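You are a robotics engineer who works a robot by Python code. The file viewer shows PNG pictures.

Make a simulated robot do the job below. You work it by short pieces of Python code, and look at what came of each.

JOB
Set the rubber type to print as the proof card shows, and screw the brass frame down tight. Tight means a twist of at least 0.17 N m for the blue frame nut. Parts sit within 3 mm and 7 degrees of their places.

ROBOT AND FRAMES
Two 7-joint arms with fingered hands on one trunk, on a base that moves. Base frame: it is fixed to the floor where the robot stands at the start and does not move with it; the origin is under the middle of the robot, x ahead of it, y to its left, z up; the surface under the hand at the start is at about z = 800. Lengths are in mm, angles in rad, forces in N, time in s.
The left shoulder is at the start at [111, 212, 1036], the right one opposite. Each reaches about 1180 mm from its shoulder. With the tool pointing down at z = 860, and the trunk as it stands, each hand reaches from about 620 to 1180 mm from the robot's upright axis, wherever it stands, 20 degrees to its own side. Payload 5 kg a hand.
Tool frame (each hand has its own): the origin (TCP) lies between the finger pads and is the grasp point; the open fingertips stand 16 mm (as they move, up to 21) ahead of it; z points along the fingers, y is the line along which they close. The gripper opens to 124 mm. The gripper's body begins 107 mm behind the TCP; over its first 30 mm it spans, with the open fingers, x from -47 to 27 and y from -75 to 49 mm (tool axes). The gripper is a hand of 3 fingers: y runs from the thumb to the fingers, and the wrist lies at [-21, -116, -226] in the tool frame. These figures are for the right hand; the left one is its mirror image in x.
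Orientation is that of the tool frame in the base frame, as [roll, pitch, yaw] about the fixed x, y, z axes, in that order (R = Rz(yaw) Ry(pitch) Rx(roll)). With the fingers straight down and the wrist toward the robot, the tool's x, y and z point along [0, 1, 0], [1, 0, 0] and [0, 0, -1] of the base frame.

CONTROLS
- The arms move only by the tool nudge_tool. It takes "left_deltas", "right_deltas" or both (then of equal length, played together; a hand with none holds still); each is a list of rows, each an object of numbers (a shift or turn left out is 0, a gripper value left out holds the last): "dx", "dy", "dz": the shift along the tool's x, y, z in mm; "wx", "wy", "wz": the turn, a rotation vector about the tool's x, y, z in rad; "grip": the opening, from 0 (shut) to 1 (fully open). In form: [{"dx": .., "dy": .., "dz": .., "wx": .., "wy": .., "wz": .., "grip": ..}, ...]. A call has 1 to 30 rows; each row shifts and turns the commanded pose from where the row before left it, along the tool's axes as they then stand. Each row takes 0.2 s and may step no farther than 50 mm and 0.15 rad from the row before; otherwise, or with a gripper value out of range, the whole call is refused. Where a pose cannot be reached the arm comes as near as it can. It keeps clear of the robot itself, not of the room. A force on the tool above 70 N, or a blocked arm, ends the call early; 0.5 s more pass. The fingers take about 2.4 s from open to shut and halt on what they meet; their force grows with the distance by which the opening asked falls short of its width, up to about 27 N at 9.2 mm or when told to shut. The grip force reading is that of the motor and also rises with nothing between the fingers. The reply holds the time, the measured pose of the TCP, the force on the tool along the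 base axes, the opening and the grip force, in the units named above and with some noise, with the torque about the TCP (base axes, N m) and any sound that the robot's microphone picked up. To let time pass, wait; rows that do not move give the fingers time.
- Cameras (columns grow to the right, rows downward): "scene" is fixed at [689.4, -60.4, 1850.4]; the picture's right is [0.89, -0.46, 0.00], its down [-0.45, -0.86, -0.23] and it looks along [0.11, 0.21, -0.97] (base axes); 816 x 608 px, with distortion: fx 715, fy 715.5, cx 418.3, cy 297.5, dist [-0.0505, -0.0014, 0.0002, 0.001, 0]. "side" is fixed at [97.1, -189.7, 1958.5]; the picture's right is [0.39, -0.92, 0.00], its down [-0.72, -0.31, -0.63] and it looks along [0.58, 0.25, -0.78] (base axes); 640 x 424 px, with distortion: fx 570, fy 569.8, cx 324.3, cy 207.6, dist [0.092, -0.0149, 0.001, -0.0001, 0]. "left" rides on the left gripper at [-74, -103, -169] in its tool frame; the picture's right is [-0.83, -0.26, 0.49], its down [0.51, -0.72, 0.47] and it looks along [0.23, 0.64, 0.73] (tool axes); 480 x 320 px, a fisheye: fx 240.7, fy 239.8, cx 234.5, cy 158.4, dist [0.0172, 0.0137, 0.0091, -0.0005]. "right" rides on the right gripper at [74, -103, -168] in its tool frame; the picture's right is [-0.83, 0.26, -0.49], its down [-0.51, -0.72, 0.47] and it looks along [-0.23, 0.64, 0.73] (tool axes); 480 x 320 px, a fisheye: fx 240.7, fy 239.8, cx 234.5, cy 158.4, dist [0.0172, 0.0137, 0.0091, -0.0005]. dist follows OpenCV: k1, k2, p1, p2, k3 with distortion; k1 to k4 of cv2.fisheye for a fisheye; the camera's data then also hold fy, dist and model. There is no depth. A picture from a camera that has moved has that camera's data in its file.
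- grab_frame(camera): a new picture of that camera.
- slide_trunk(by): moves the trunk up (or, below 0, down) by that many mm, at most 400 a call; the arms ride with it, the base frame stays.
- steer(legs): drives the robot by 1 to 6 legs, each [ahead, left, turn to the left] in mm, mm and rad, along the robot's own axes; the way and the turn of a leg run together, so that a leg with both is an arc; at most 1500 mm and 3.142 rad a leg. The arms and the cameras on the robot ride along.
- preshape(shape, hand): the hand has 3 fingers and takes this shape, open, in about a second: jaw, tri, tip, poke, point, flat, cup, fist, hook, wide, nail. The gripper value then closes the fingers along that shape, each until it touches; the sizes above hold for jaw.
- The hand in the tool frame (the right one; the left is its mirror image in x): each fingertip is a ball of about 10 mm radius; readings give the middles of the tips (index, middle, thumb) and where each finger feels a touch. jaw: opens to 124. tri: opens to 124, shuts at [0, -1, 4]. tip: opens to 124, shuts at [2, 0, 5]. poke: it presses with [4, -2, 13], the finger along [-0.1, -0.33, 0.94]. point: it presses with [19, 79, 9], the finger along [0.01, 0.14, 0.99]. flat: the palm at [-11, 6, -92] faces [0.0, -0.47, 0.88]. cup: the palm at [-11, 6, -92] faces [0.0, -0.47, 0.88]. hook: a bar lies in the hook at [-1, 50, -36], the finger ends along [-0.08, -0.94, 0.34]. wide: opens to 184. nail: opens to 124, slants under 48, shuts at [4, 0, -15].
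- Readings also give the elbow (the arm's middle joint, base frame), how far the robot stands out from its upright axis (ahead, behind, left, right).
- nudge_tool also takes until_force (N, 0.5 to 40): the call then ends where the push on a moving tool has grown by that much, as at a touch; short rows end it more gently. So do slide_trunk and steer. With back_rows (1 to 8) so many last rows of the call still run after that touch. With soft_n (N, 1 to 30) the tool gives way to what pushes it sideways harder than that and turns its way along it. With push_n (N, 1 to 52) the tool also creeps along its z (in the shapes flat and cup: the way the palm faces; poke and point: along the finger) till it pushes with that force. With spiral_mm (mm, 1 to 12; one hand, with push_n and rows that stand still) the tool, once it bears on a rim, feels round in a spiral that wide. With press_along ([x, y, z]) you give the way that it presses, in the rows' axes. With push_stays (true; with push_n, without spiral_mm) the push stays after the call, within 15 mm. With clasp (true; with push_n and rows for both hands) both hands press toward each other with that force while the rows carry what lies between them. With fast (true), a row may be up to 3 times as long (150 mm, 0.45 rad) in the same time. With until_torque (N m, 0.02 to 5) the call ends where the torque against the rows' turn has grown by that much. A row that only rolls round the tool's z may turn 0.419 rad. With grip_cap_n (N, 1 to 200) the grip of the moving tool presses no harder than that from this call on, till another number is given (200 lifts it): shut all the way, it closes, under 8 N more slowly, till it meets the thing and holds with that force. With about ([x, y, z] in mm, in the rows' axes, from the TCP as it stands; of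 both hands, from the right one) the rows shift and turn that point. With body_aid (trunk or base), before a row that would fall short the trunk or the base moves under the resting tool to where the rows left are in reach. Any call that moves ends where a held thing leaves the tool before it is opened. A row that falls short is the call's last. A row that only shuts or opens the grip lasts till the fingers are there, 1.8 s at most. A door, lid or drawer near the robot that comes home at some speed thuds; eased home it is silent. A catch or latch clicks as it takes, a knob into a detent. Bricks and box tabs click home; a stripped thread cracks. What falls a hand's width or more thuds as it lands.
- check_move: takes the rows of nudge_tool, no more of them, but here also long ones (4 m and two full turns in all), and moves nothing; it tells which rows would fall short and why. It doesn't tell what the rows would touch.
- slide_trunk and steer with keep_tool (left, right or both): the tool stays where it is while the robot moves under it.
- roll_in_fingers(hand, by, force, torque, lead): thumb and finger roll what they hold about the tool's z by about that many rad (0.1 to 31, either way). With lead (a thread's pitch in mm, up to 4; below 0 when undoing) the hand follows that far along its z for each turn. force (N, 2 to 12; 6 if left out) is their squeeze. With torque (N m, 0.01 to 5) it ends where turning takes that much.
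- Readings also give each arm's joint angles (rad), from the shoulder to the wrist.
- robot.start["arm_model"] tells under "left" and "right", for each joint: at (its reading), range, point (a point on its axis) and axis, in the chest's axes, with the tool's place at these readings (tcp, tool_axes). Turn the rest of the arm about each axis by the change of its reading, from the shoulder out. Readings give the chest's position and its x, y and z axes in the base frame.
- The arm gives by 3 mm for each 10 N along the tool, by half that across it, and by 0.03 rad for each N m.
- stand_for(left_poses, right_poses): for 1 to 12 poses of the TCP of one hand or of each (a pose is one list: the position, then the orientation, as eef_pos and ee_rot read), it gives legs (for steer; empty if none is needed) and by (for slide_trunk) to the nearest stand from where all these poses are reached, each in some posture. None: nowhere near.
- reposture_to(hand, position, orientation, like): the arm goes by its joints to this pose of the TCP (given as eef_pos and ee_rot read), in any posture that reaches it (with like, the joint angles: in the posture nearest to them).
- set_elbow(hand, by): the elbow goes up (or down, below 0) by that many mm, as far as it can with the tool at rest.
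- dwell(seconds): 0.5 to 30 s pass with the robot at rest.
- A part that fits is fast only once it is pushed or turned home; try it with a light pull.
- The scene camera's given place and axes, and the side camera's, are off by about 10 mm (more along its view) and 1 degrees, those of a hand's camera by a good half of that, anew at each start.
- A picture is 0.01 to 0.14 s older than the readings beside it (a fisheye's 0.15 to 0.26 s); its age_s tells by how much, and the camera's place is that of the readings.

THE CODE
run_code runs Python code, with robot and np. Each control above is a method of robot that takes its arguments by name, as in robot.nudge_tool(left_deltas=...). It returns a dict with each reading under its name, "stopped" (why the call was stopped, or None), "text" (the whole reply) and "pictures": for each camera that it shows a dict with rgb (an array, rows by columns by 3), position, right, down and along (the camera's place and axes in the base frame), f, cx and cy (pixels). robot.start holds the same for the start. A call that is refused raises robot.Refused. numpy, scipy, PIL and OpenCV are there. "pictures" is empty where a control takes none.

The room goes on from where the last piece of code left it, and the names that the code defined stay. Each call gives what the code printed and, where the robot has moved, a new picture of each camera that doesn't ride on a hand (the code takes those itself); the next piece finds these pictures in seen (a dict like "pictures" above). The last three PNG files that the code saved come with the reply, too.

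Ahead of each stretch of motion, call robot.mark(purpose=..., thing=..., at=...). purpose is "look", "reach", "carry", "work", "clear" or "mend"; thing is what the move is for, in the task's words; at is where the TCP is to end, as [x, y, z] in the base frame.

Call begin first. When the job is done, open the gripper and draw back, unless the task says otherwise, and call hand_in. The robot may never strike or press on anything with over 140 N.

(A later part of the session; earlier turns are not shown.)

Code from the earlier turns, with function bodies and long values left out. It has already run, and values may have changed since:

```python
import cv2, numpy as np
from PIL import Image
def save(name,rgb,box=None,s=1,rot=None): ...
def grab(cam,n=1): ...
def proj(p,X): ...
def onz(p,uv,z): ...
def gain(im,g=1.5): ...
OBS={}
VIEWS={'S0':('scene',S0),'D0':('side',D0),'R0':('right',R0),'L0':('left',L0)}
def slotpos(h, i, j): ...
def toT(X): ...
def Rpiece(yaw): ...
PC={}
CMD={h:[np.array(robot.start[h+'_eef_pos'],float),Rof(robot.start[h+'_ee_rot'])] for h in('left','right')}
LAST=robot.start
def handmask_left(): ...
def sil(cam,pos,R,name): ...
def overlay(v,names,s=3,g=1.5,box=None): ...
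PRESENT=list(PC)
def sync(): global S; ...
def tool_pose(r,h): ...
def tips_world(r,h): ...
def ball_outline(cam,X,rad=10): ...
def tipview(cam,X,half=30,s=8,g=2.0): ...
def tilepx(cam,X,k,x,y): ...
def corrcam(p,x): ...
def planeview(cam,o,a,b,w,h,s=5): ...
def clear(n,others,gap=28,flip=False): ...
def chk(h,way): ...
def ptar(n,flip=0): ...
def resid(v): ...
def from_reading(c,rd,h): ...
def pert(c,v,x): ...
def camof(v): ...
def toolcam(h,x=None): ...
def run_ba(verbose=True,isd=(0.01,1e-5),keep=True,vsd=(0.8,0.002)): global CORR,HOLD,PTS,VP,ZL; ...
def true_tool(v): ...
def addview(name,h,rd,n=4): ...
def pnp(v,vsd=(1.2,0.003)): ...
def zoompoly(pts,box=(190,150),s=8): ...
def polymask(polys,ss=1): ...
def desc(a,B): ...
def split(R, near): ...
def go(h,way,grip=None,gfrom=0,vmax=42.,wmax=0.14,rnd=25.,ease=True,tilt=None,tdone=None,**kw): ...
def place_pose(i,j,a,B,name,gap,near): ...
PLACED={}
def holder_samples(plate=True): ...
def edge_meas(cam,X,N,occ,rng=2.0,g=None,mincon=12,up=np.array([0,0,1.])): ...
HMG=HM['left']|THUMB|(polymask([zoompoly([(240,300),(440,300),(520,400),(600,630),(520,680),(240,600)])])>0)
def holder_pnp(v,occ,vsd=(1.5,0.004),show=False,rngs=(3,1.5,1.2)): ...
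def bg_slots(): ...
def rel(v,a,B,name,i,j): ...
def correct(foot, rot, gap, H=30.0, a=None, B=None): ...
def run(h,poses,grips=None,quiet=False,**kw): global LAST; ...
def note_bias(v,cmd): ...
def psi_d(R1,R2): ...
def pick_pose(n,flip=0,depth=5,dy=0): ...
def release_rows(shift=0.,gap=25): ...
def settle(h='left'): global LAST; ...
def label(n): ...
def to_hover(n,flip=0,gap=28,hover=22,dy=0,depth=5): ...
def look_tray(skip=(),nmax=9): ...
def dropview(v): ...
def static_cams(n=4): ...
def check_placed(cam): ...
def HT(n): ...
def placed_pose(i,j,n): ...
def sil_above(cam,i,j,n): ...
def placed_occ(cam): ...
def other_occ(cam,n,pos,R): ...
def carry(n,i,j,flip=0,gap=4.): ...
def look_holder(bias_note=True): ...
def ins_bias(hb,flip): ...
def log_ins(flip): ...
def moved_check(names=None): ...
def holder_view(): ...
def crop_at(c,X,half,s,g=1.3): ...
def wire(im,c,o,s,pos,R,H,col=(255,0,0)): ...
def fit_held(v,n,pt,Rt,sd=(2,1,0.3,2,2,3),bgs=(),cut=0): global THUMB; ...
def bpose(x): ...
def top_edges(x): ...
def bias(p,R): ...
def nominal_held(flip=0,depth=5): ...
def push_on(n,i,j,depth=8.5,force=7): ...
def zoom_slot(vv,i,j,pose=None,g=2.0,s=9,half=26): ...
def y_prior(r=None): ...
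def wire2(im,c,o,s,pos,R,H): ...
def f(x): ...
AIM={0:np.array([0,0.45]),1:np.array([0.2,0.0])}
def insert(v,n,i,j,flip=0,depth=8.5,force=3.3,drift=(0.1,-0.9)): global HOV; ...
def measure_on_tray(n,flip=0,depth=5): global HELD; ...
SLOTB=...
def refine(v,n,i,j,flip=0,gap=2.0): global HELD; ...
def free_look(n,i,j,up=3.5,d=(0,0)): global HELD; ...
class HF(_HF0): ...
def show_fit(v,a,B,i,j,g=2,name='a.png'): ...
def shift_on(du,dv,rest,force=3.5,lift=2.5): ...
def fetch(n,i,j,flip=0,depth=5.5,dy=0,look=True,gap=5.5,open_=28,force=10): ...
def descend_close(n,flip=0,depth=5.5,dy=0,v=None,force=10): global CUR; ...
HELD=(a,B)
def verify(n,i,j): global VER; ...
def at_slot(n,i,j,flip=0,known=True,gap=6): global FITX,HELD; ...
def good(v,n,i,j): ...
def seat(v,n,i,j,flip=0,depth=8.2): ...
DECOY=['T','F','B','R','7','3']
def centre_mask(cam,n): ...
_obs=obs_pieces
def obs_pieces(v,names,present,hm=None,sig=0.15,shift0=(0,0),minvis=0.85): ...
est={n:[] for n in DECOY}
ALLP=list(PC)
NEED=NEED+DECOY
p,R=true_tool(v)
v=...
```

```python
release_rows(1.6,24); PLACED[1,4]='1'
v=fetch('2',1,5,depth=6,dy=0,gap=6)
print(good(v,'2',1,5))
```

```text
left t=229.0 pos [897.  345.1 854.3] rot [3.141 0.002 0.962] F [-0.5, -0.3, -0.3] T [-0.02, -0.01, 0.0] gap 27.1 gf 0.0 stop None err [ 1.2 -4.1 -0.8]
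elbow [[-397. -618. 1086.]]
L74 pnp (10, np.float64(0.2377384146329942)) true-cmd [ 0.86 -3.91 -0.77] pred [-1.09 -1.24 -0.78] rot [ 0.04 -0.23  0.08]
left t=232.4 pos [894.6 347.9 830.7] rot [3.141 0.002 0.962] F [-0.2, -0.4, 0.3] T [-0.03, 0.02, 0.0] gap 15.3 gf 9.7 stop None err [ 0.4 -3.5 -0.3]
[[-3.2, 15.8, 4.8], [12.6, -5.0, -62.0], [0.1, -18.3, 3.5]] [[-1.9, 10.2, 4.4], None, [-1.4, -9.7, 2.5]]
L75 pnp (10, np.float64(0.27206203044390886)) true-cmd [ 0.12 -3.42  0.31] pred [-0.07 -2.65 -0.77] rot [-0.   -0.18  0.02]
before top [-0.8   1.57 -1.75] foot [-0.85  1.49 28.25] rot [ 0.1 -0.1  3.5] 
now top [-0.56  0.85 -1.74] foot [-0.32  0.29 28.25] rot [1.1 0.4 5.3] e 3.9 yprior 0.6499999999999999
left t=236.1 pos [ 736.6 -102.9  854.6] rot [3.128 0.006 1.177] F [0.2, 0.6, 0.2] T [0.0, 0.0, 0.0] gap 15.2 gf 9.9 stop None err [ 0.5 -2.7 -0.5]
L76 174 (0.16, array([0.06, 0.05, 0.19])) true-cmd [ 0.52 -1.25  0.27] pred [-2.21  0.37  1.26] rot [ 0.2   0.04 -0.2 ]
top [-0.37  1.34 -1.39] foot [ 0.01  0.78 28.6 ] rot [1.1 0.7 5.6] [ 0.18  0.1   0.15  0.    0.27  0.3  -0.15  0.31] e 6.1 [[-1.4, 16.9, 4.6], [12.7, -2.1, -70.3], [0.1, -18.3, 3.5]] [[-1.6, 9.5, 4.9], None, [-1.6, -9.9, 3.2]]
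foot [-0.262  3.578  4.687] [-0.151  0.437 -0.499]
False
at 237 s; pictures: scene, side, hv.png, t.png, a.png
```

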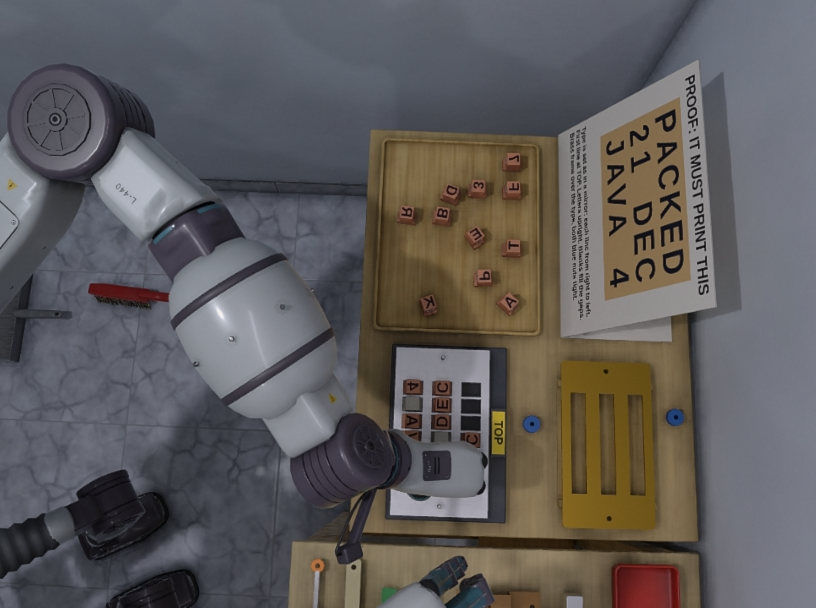

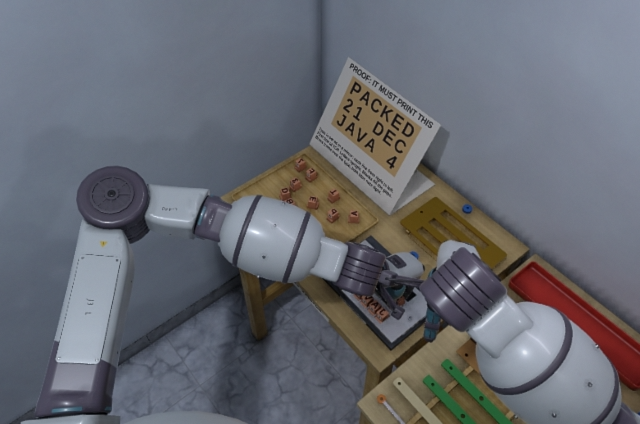

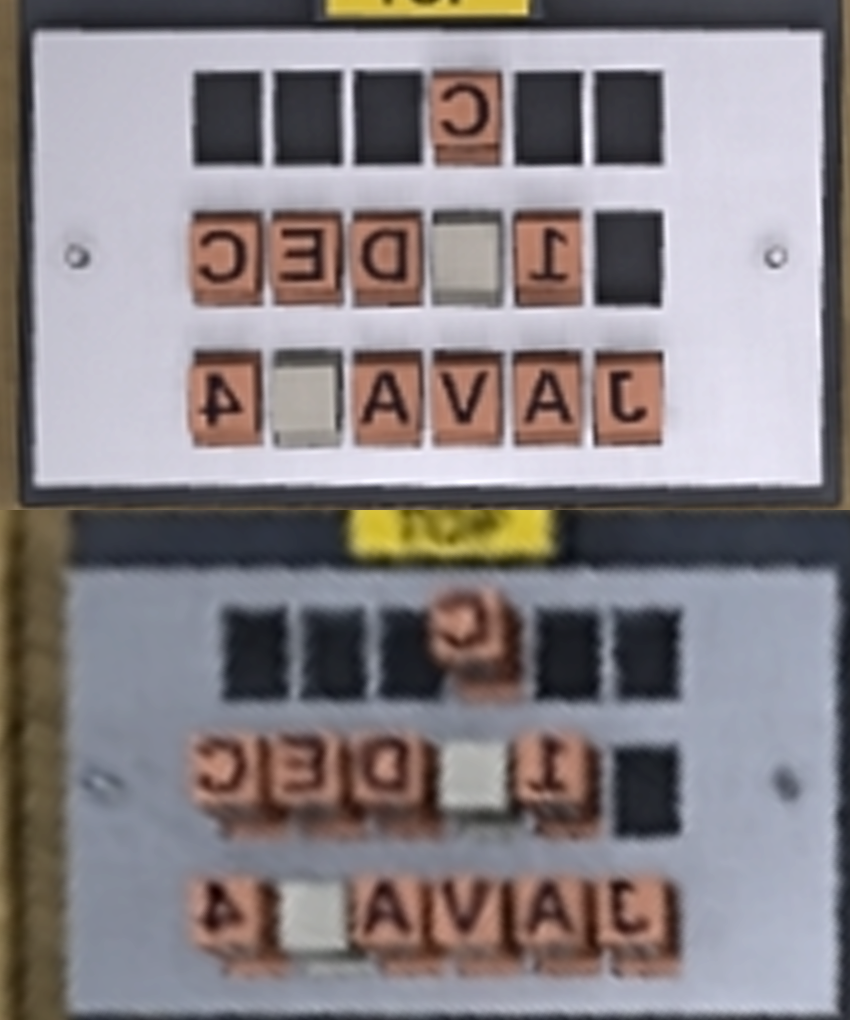

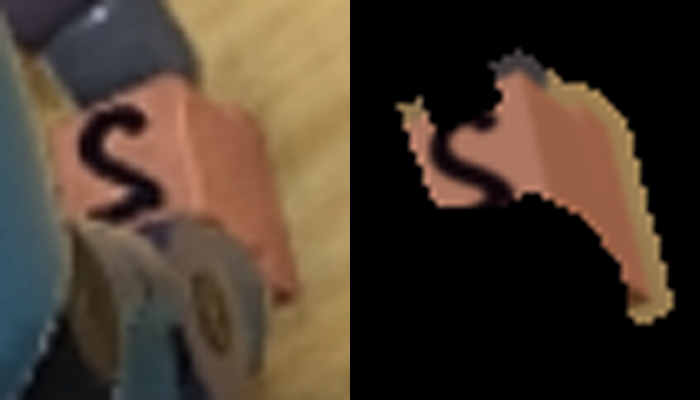

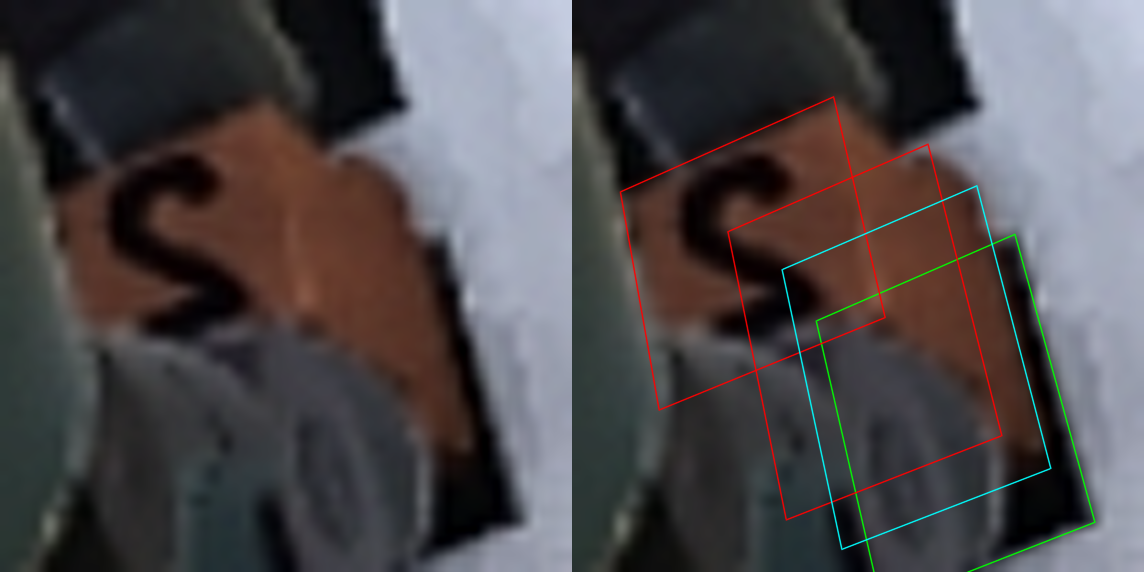

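```python
import inspect
ok=seat(v,'2',1,5)
```

```text
left t=238.9 pos [ 733.1 -100.2  847.9] rot [3.128 0.016 1.184] F [0.7, 0.0, 0.1] T [0.01, -0.01, 0.0] gap 16.1 gf 10.0 stop stopped in row 9 (left hand): the force on the tool changed by as much as was asked; the commanded pose now lies on the row's line, as far along as the tool got err [-0.1 -1.8  0. ]
L77 181 (0.12, array([0.05, 0.04, 0.21])) true-cmd [-0.77 -1.26  0.19] pred [-1.62  0.04  1.03] rot [ 0.08  0.25 -0.04]
in hand [-0.1  0.7  0.7  0.5  1.8 -0.6] e 7.3 foot [ 0.3 -0.9 -2.6] [-0.6 -0.5 -3.3] [-0.8  1.7  0.7] F [-0.3  0.6  0.1]
hover [ 0.52 -1.25] pred [ 0.18 -1.13] got [-0.85 -1.26]
shift [-0.7   0.98]
left t=240.9 pos [734.5 -99.3 842.2] rot [3.128 0.016 1.184] F [2.0, -0.8, 1.0] T [-0.01, -0.05, -0.03] gap 16.1 gf 9.9 stop None err [ 0.1 -1.1 -0.1]
L78 179 (0.13, array([0.05, 0.04, 0.22])) true-cmd [-0.96 -1.53  2.52] pred [-1.62  0.04  1.04] rot [ 0.03  0.18 -0.05]
in hand [-0.1  0.8  0.5 -0.8  3.4  0.5] e 6.5 foot [-0.1  0.  -5.9] [-1.9  1.1 -6.3] [ 0.4  3.4 -0.4] F [-0.2  2.1  1. ]
seated True [[-1.7, 10.7, 4.6], None, [-1.5, -10.2, 3.2]]
at 241 s; pictures: scene, side, v.png
```

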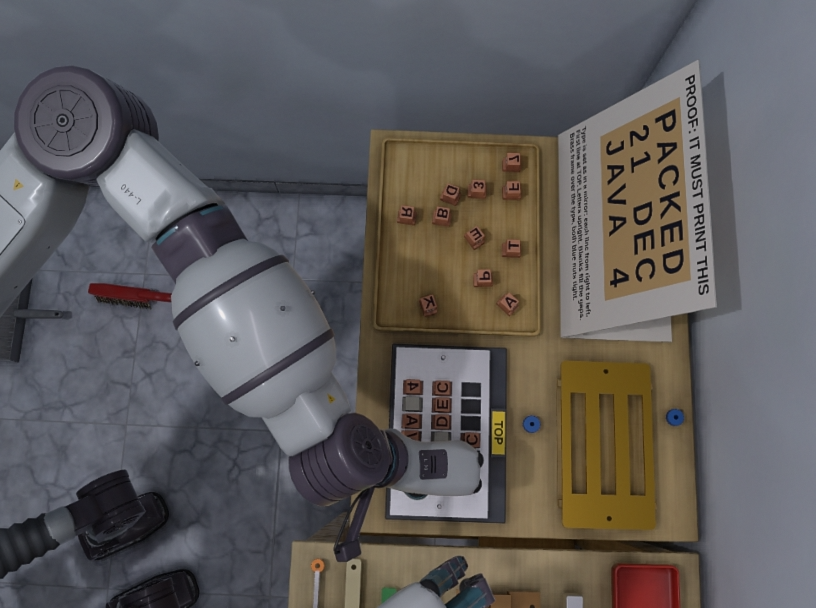

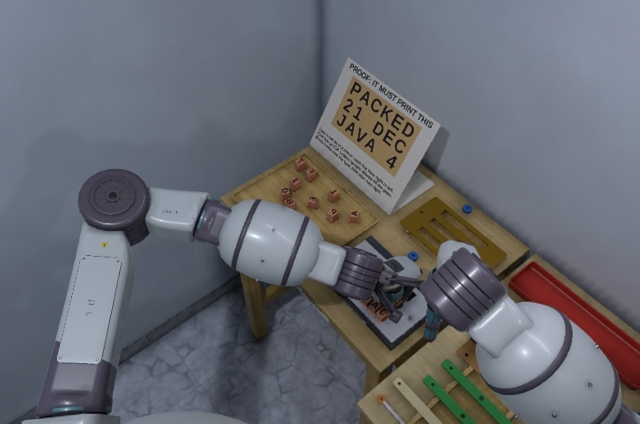

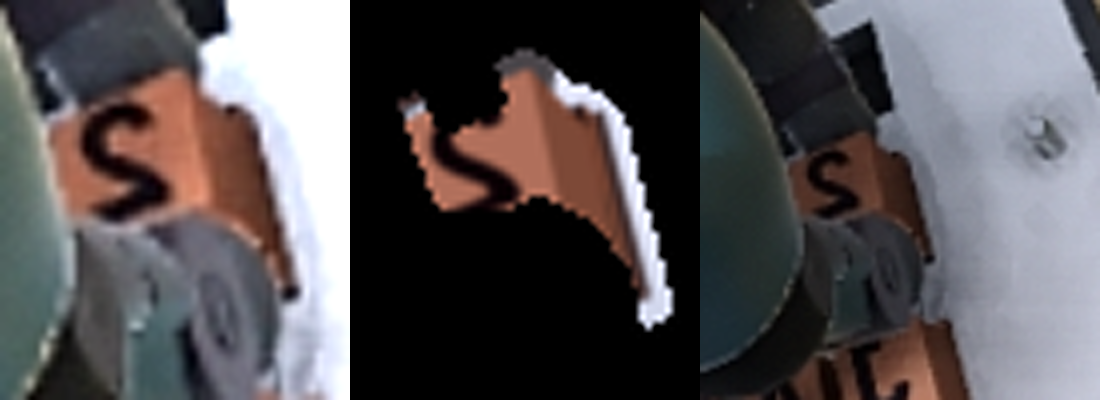

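```python
release_rows(1.6,24); PLACED[1,5]='2'
v=fetch('D1',0,0,depth=6,dy=1.6,gap=6)
print(good(v,'D1',0,0))
```

```text
left t=247.1 pos [932.8 268.7 853.9] rot [-3.141 -0.004 -2.315] F [0.9, -0.1, -0.1] T [-0.02, 0.03, 0.03] gap 25.0 gf 0.0 stop None err [-0.  -2.2 -1.2]
elbow [[-204. -314. 1125.]]
L79 pnp (6, np.float64(1.4499673241038198)) true-cmd [ 0.18 -5.1  -1.53] pred [ 0.54 -3.08  0.59] rot [-0.38  0.17  0.04]
left t=250.6 pos [933.1 272.6 829.9] rot [-3.141 -0.004 -2.315] F [-0.3, -0.4, 0.4] T [-0.01, 0.0, 0.02] gap 13.8 gf 10.1 stop None err [-0.  -0.  -1.4]
[[-2.6, 15.0, 5.1], [12.7, -4.2, -62.4], [-0.5, -20.1, 4.1]] [[-1.6, 7.9, 5.6], None, [-0.8, -11.9, 4.2]]
L80 pnp (4, np.float64(0.8792171105919873)) true-cmd [ 0.16 -2.84 -1.98] pred [ 0.34 -4.2  -0.57] rot [-0.23  0.27 -0.07]
before top [ 0.41 -1.76 -3.82] foot [ 0.22 -1.78 26.18] rot [ 0.  -0.4  3.4] 
now top [ 1.24 -0.65 -3.81] foot [ 1.47 -1.08 26.19] rot [0.9 0.4 5.1] e 4.8 yprior -0.6500000000000008
left t=255.9 pos [829.1 -17.6 852.8] rot [3.131 0.008 1.179] F [-0.1, 0.4, -1.1] T [-0.02, 0.0, -0.01] gap 12.9 gf 9.7 stop None err [ 0.4 -2.4 -0.5]
L81 241 (0.11, array([0.11, 0.05, 0.13])) true-cmd [ 0.95 -2.16 -0.39] pred [-1.19 -0.14  1.  ] rot [0.04 0.25 0.14]
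top [ 1.17 -0.55 -3.37] foot [ 1.48 -0.86 26.63] rot [0.6 0.6 5.6] [-0.07  0.02  0.24 -0.24  0.16  0.51  0.45  0.18] e 6.0 [[-2.6, 15.0, 5.1], [12.2, -3.3, -70.6], [-1.2, -19.9, 4.3]] [[-1.6, 8.7, 5.0], None, [-1.2, -11.8, 3.9]]
foot [0.812 2.95  4.179] [-0.013  0.1   -0.369]
True
at 256 s; pictures: scene, side, hv.png, t.png, a.png
```

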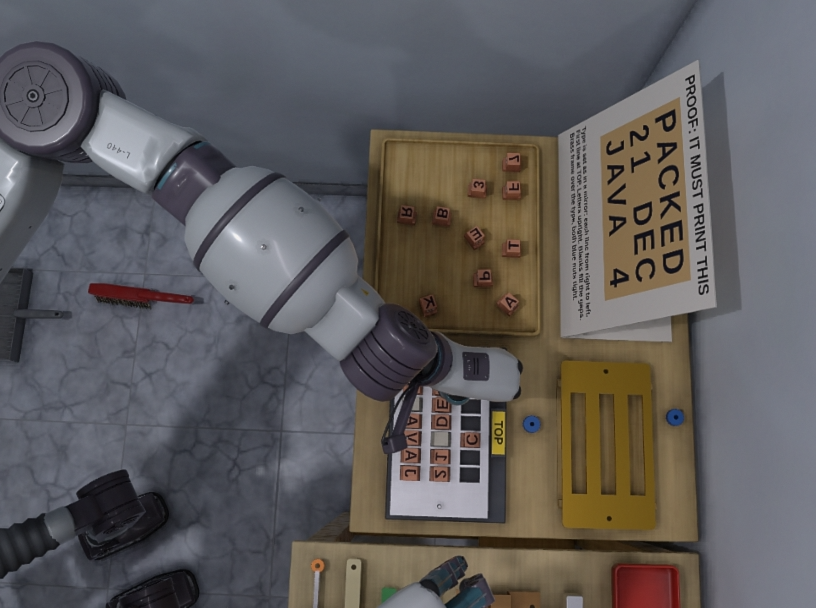

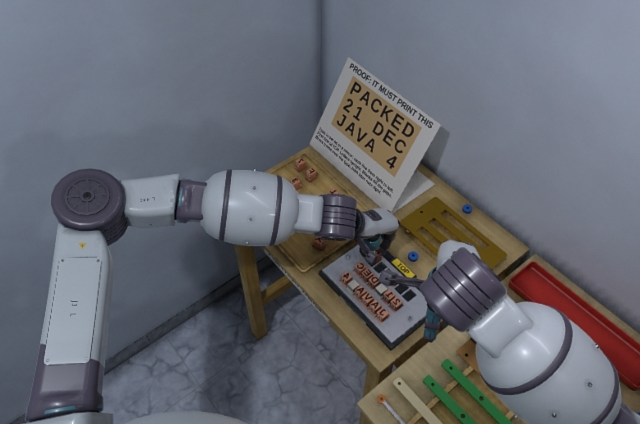

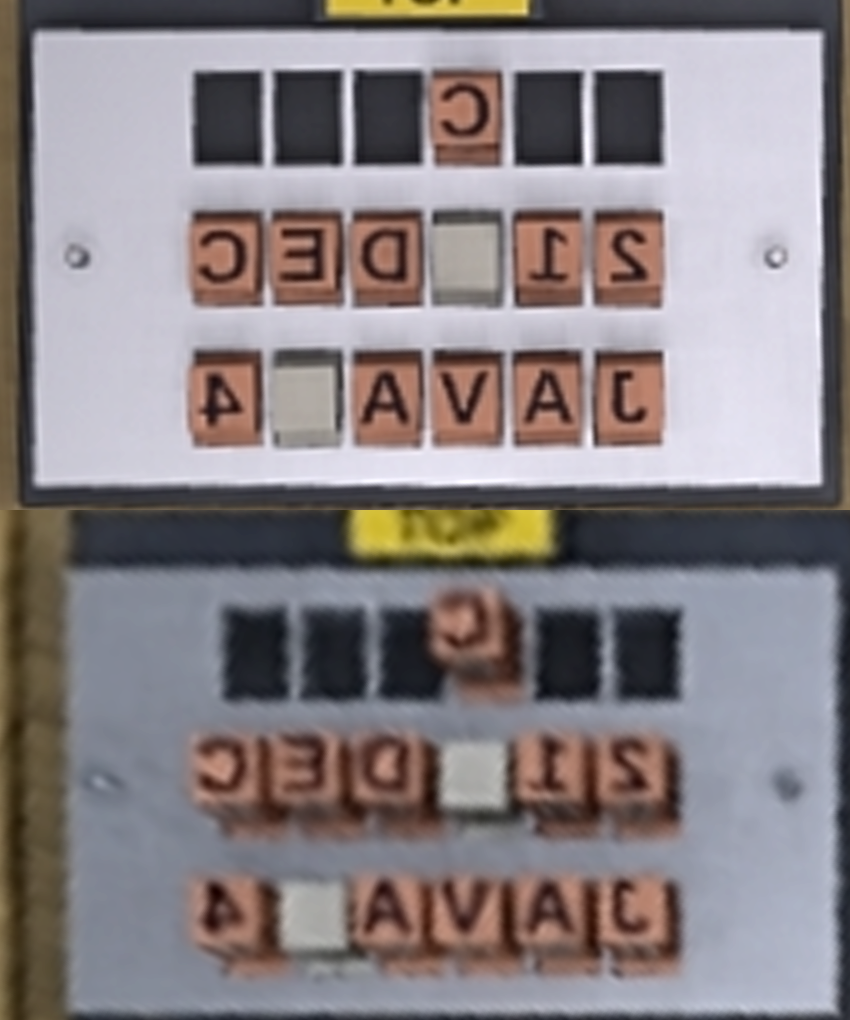

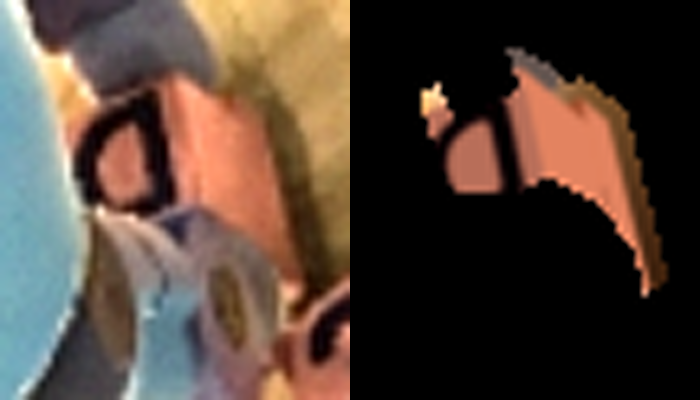

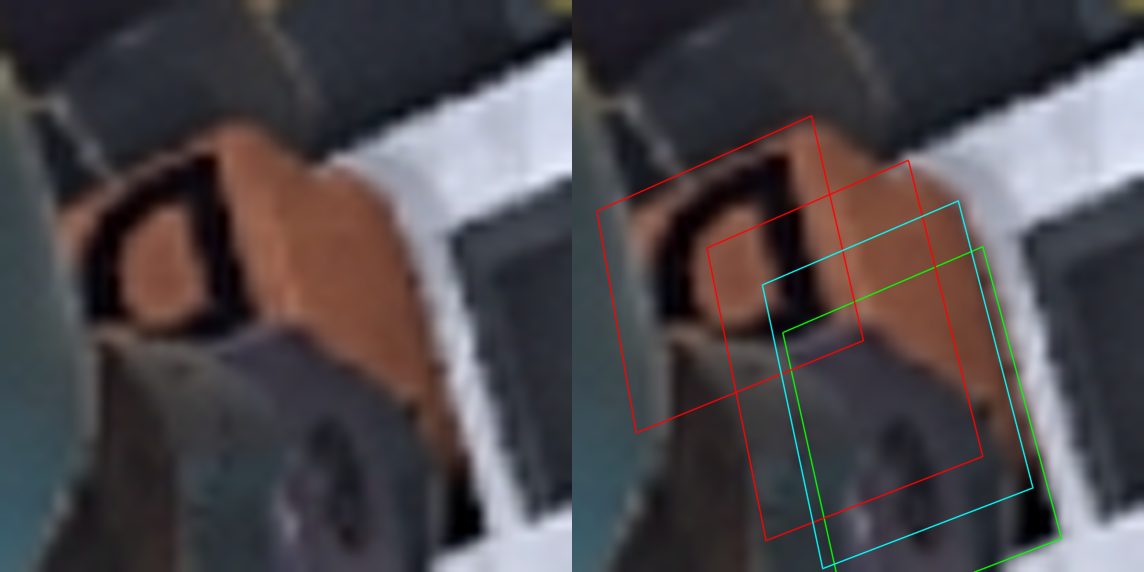

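```python
ok=seat(v,'D1',0,0,depth=7.6)
if ok:
    release_rows(1.6,24); PLACED[0,0]='D1'
    v=fetch('E1',0,1,depth=5.7,dy=0,gap=6)
    print(good(v,'E1',0,1))
```

```text
left t=258.7 pos [827.4 -16.2 840.5] rot [3.131 0.008 1.179] F [1.1, -0.7, 1.2] T [-0.01, 0.0, -0.02] gap 12.8 gf 10.6 stop None err [ 0.3 -3.1 -0.7]
L82 242 (0.12, array([0.1 , 0.05, 0.12])) true-cmd [-0.89 -1.74  1.3 ] pred [-0.7  -0.6   0.67] rot [ 0.08  0.22 -0.14]
in hand [-0.2  0.9  0.6 -0.9  1.4  0. ] e 6.3 foot [ 0.2 -1.2 -6.3] [-0.4  0.2 -6.8] [ 0.8  1.5 -0.4] F [0.1 1.3 1.2]
hover [ 0.95 -2.16] pred [ 0.4  -1.72] got [-1.02 -1.66]
seated True [[-2.3, 8.8, 4.7], None, [-1.2, -10.4, 4.4]]
left t=264.2 pos [934.4 188.9 853.7] rot [-3.138 -0.003 -2.932] F [0.5, -0.1, 0.0] T [-0.01, 0.03, 0.03] gap 25.2 gf 0.1 stop None err [-1.6 -3.7 -1.4]
elbow [[-228. -337. 1140.]]
L83 pnp (7, np.float64(1.1990365520725335)) true-cmd [-1.85 -4.69  0.89] pred [-0.26 -3.4  -0.62] rot [ 1.09 -0.03  0.11]
left t=267.6 pos [938.7 190.8 830.3] rot [-3.138 -0.003 -2.933] F [0.8, 0.2, -0.4] T [0.0, -0.02, 0.02] gap 15.8 gf 10.0 stop None err [ 1.4 -2.9 -0.6]
[[-2.9, 16.3, 5.0], [12.4, -4.3, -64.4], [0.6, -18.7, 2.9]] [[-2.1, 9.3, 5.4], None, [-1.5, -10.7, 2.7]]
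L84 pnp (6, np.float64(0.39929472629018276)) true-cmd [-0.57 -3.93 -1.32] pred [-1.05 -4.03  0.1 ] rot [-0.07  0.3   0.01]
before top [ 0.11  0.9  -3.59] foot [-0.05  0.9  26.41] rot [-0.  -0.3  3.5] 
now top [ 1.26  0.77 -3.57] foot [ 1.75  0.5  26.42] rot [0.6 0.9 5.7] e 5.2 yprior 0.7000000000000006
left t=272.1 pos [817.9 -38.6 851.8] rot [3.138 0.016 1.186] F [0.1, 0.2, 0.1] T [-0.01, 0.0, 0.01] gap 15.3 gf 9.5 stop None err [ 2.  -3.1 -1.9]
L85 201 (0.09, array([0.13, 0.06, 0.12])) true-cmd [-0.04 -2.17 -0.9 ] pred [-0.87 -0.57  0.79] rot [ 0.15 -0.03  0.01]
top [ 1.    0.85 -3.19] foot [ 1.87  1.01 26.8 ] rot [-0.2  1.7  6.1] [-0.26  0.08  0.19 -0.82  0.72  0.41  0.41  0.18] e 7.5 [[-2.9, 16.3, 5.0], [11.6, -3.3, -70.9], [-0.6, -18.7, 3.3]] [[-2.4, 8.8, 4.7], None, [-1.9, -10.8, 3.4]]
foot [0.8   1.973 3.926] [ 0.706  0.958 -0.388]
True
at 273 s; pictures: scene, side, hv.png, t.png, a.png
```

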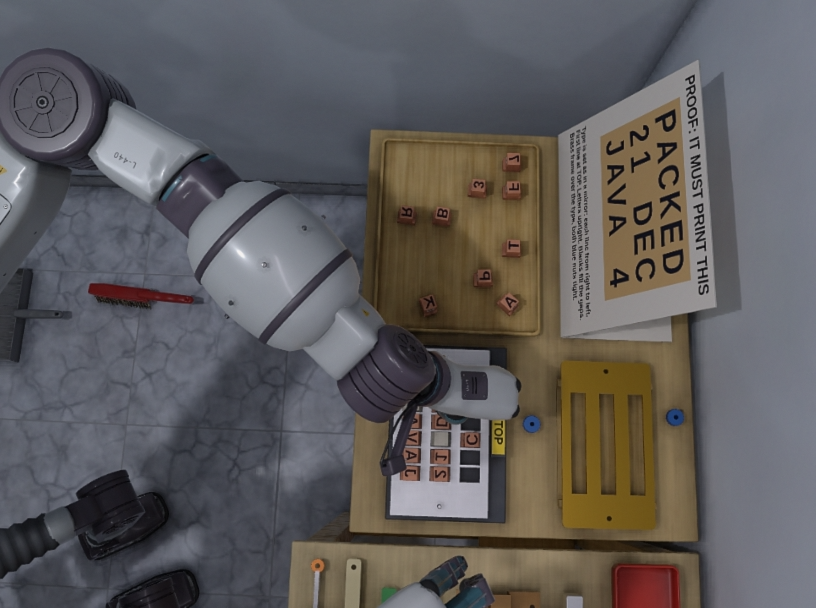

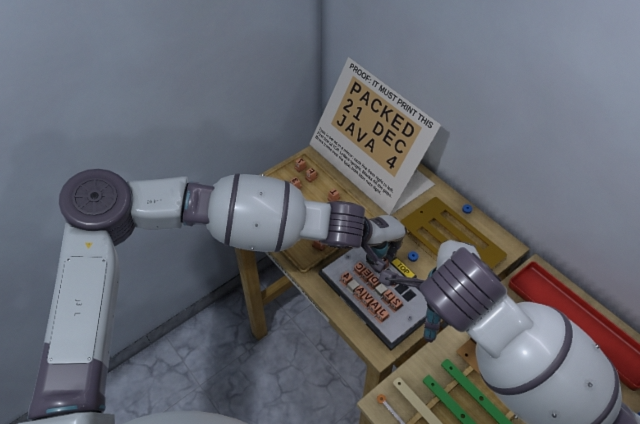

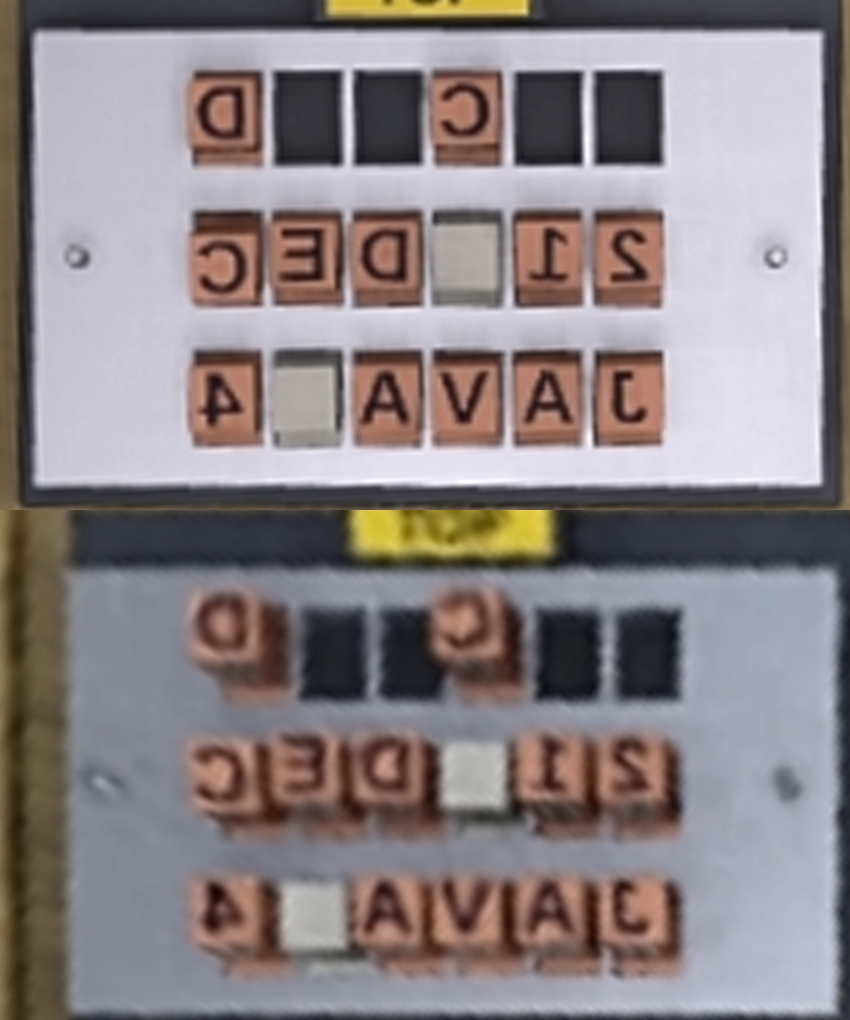

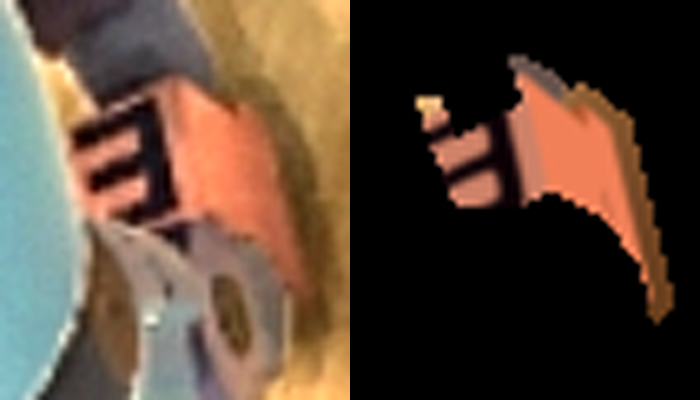

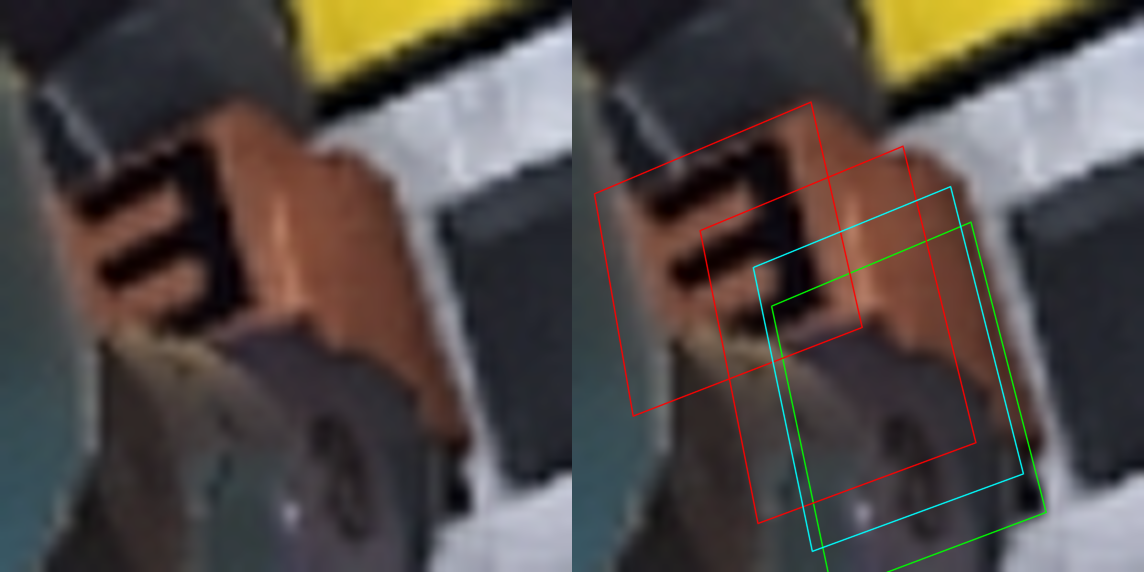

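```python
ok=seat(v,'E1',0,1,depth=6.9)
im=VIEWS[VER[0]][1]['rgb']; save(cv2.resize(gain(im,1.3),None,fx=2.5,fy=2.5,interpolation=cv2.INTER_CUBIC),'a.png') if False else Image.fromarray(cv2.resize(gain(im,1.3),None,fx=2.5,fy=2.5,interpolation=cv2.INTER_CUBIC)).save('a.png')
```

```text
left t=274.9 pos [815.5 -35.4 846.7] rot [-3.139  0.029  1.193] F [-0.5, -0.5, 1.3] T [0.0, 0.01, 0.02] gap 15.3 gf 10.0 stop stopped in row 9 (left hand): the force on the tool changed by as much as was asked; the commanded pose now lies on the row's line, as far along as the tool got err [ 0.4 -1.7  0. ]
L86 205 (0.1, array([0.12, 0.06, 0.11])) true-cmd [-0.17 -1.51  0.41] pred [-0.72 -0.84  0.5 ] rot [ 0.05 -0.1   0.04]
in hand [ 0.1  0.8  0.4 -0.7  1.   0. ] e 6.5 foot [-0.6 -0.2 -1.8] [-1.3  0.9 -2.2] [ 0.9  1.3 -0.1] F [ 0.7 -0.2  1.3]
hover [-0.04 -2.17] pred [-0.16 -1.86] got [-0.11 -1.45]
shift [0.7  0.05]
left t=276.8 pos [815.5 -37.  846.2] rot [-3.14   0.029  1.193] F [-1.2, -0.6, 2.0] T [-0.02, 0.04, -0.01] gap 15.3 gf 9.9 stop stopped in row 7 (left hand): the force on the tool changed by as much as was asked; the commanded pose now lies on the row's line, as far along as the tool got err [ 0.7 -2.7  0. ]
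L87 203 (0.1, array([0.12, 0.06, 0.11])) true-cmd [-1.34 -2.26  1.33] pred [-0.73 -0.84  0.5 ] rot [ 0.06 -0.19  0.04]
in hand [ 0.1  0.7  0.6 -0.5  0.3 -0. ] e 6.5 foot [ 1.3 -0.8 -1.4] [ 0.9  0.1 -2. ] [ 0.8  0.6 -0.1] F [ 1.1 -0.8  2. ]
shift [-1.06  0.37]
left t=278.9 pos [815.3 -35.4 846.9] rot [-3.14   0.029  1.193] F [0.5, -0.3, 0.4] T [0.02, 0.02, -0.01] gap 15.2 gf 10.2 stop stopped in row 8 (left hand): the force on the tool changed by as much as was asked; the commanded pose now lies on the row's line, as far along as the tool got err [ 0.4 -1.1  0.1]
L88 202 (0.09, array([0.12, 0.06, 0.11])) true-cmd [-0.49 -0.93  0.36] pred [-0.73 -0.84  0.5 ] rot [ 0.04 -0.2   0.04]
in hand [ 0.2  0.8  0.4 -0.6  1.1  0.4] e 6.4 foot [-0.4 -0.6 -1.8] [-1.3  0.4 -2.1] [ 1.   1.4 -0.4] F [0.  0.6 0.4]
seated False [[-1.7, 10.1, 5.1], None, [-0.9, -10.1, 2.8]]
at 279 s; pictures: scene, side, v.png, a.png
```

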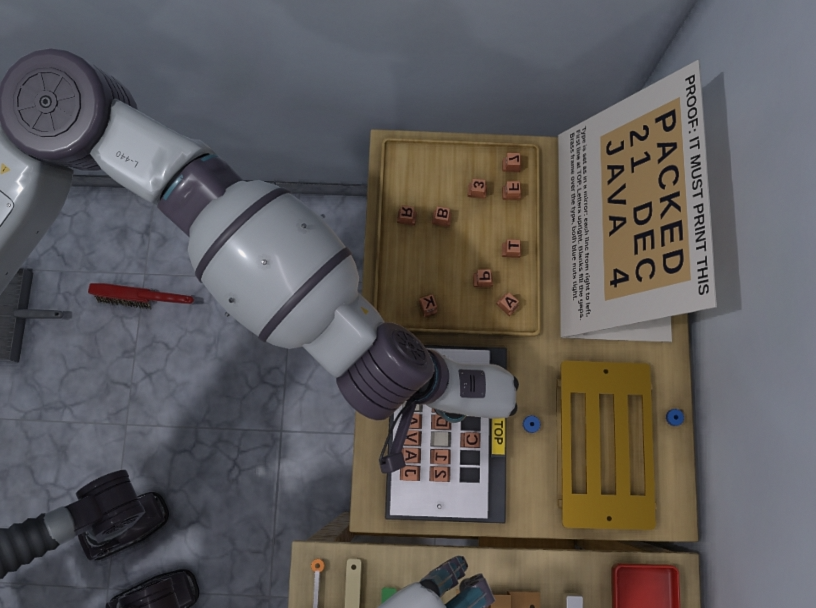

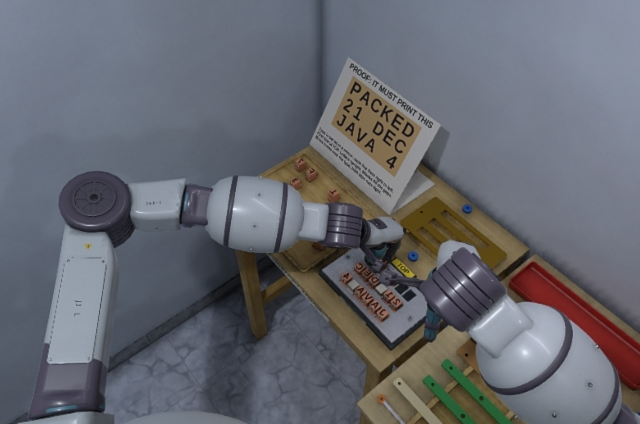

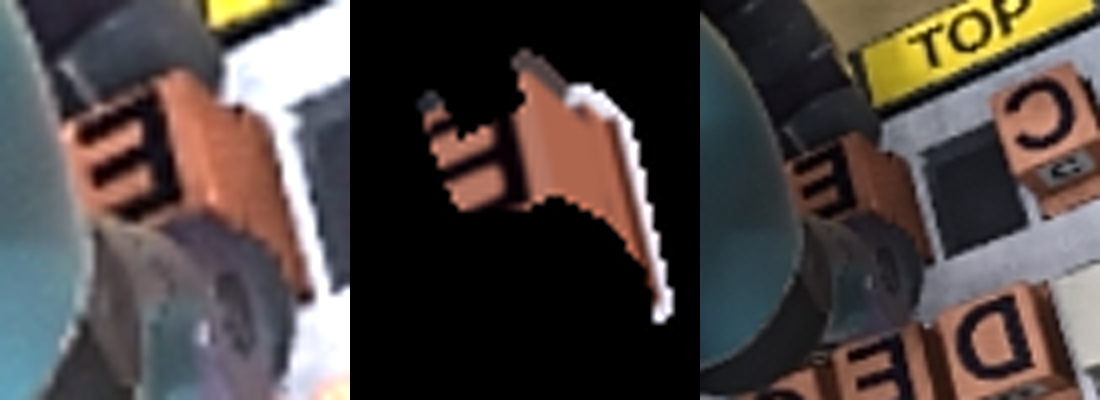

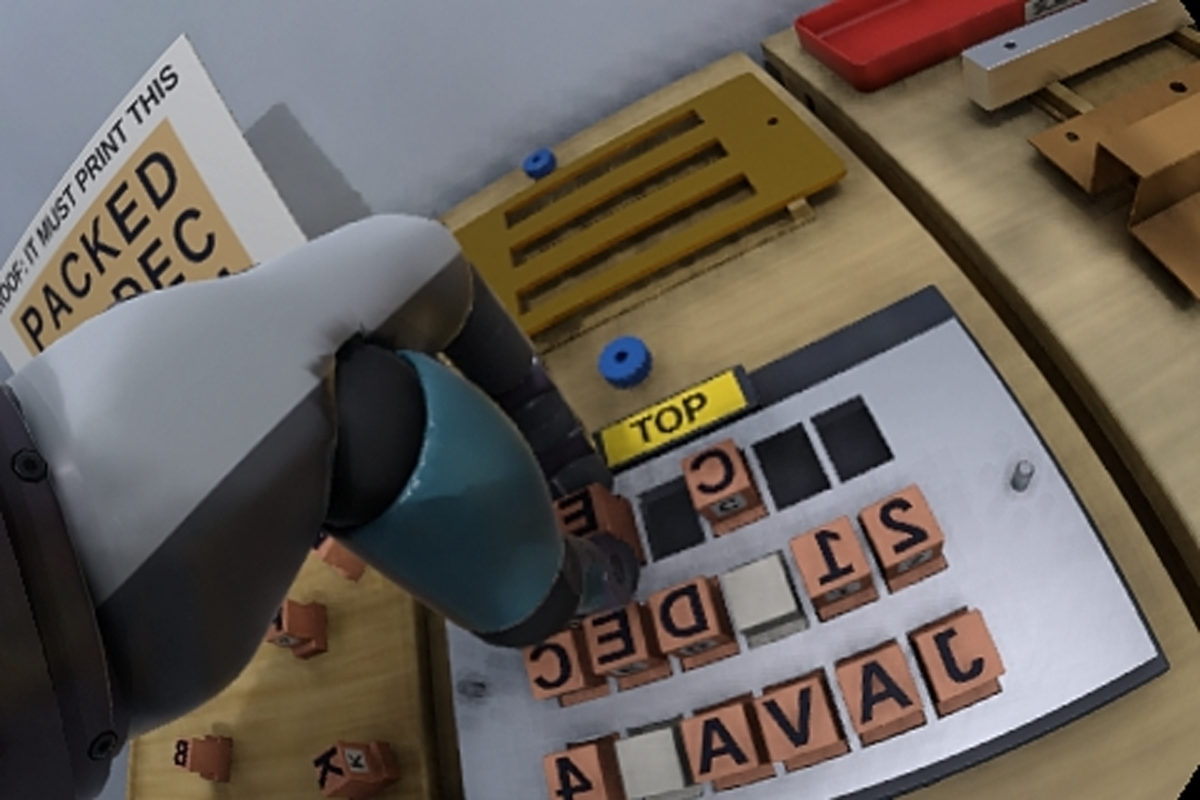

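```python
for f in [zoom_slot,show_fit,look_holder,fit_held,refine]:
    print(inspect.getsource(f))
c=grab('left',6)
print(type(c))
```

```text
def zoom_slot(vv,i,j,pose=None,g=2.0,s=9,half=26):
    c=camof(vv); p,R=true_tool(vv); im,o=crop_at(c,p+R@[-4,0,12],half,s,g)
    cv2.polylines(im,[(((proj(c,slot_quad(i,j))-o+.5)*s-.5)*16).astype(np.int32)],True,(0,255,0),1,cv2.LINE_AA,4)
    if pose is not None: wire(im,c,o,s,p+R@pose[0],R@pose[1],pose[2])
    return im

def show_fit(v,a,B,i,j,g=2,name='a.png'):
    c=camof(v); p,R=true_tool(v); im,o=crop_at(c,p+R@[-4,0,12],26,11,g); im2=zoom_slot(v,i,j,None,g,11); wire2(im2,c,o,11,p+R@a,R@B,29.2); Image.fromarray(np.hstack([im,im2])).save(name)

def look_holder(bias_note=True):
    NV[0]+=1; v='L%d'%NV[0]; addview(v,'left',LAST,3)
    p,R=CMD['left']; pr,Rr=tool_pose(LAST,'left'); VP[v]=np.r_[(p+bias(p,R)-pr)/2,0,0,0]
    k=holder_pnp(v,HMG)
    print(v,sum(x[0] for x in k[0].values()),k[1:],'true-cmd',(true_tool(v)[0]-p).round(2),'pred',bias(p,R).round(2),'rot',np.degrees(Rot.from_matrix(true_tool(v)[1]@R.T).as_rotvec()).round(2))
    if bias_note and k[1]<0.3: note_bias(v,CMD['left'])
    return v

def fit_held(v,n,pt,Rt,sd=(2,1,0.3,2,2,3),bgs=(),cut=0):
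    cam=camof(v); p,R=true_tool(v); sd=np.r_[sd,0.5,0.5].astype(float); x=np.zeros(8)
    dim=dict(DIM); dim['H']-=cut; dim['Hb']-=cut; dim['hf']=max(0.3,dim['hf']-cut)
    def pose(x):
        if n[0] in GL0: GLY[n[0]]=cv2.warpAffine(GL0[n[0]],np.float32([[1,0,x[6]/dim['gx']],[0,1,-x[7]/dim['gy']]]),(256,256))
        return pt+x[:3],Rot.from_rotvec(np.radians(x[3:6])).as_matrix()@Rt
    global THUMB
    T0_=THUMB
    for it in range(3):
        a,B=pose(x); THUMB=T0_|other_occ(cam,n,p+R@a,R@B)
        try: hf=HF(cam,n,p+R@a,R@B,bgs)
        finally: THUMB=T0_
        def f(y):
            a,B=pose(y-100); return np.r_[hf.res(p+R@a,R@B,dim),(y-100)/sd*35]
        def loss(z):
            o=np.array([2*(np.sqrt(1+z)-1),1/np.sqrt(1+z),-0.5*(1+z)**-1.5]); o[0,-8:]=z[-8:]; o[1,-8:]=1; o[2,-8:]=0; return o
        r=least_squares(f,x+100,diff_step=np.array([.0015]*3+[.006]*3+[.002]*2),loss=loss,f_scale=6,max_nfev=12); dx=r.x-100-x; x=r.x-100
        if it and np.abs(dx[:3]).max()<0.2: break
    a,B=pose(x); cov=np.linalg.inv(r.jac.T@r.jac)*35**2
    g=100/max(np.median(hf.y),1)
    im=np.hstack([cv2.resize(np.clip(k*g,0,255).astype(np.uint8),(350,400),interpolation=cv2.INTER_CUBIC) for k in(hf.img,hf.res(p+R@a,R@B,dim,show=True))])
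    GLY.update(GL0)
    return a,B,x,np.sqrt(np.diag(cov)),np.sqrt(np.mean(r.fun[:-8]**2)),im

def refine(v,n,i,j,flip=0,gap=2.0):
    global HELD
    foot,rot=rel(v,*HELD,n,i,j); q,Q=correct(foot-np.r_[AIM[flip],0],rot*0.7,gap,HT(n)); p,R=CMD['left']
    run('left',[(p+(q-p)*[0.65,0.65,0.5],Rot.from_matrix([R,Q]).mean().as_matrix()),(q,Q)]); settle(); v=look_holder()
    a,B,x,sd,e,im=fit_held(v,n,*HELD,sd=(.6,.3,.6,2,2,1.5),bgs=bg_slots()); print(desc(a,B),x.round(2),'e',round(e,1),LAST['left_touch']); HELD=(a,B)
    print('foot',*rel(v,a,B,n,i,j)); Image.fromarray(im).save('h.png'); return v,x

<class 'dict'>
at 279 s; pictures: none, as the robot has not moved
```

```python
v=look_holder(False)
foot,rot=rel(v,*HELD,'E1',0,1); print(foot,rot)
a,B,x,sd,e,im=fit_held(v,'E1',*HELD,sd=(1.2,.6,1,3,3,2.5),bgs=bg_slots(),cut=1.0); print(x.round(2),e,rel(v,a,B,'E1',0,1))
show_fit(v,a,B,0,1,g=1.8)
c=camof(v); im,o=crop_at(c,slotpos(HOLD,1,0)+[0,0,15],36,12,2.0); Image.fromarray(im).save('b.png')
print(LAST['left_fingertips'],LAST['left_touch'],LAST['left_contact_force'],[k for k in LAST if 'torque' in k])
```

```text
L89 202 (0.1, array([0.12, 0.06, 0.11])) true-cmd [-0.49 -0.93  0.37] pred [-0.73 -0.84  0.5 ] rot [ 0.04 -0.2   0.04]
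[-0.412 -0.639 -1.755] [ 0.411  0.26  -0.084]
[ 0.22  0.76  0.27 -0.96  1.68  0.29  0.16  0.47] 6.410848545145017 (array([-1.628,  0.511, -2.   ]), array([ 1.197,  2.038, -0.354]))
[[-2.9, 16.3, 5.0], [11.6, -3.3, -70.9], [0.7, -19.0, 3.1]] [[-1.7, 10.1, 5.1], None, [-0.9, -10.1, 2.8]] [0.5, -0.3, 0.4] ['left_torque', 'right_torque']
at 279 s; pictures: a.png, b.png
```

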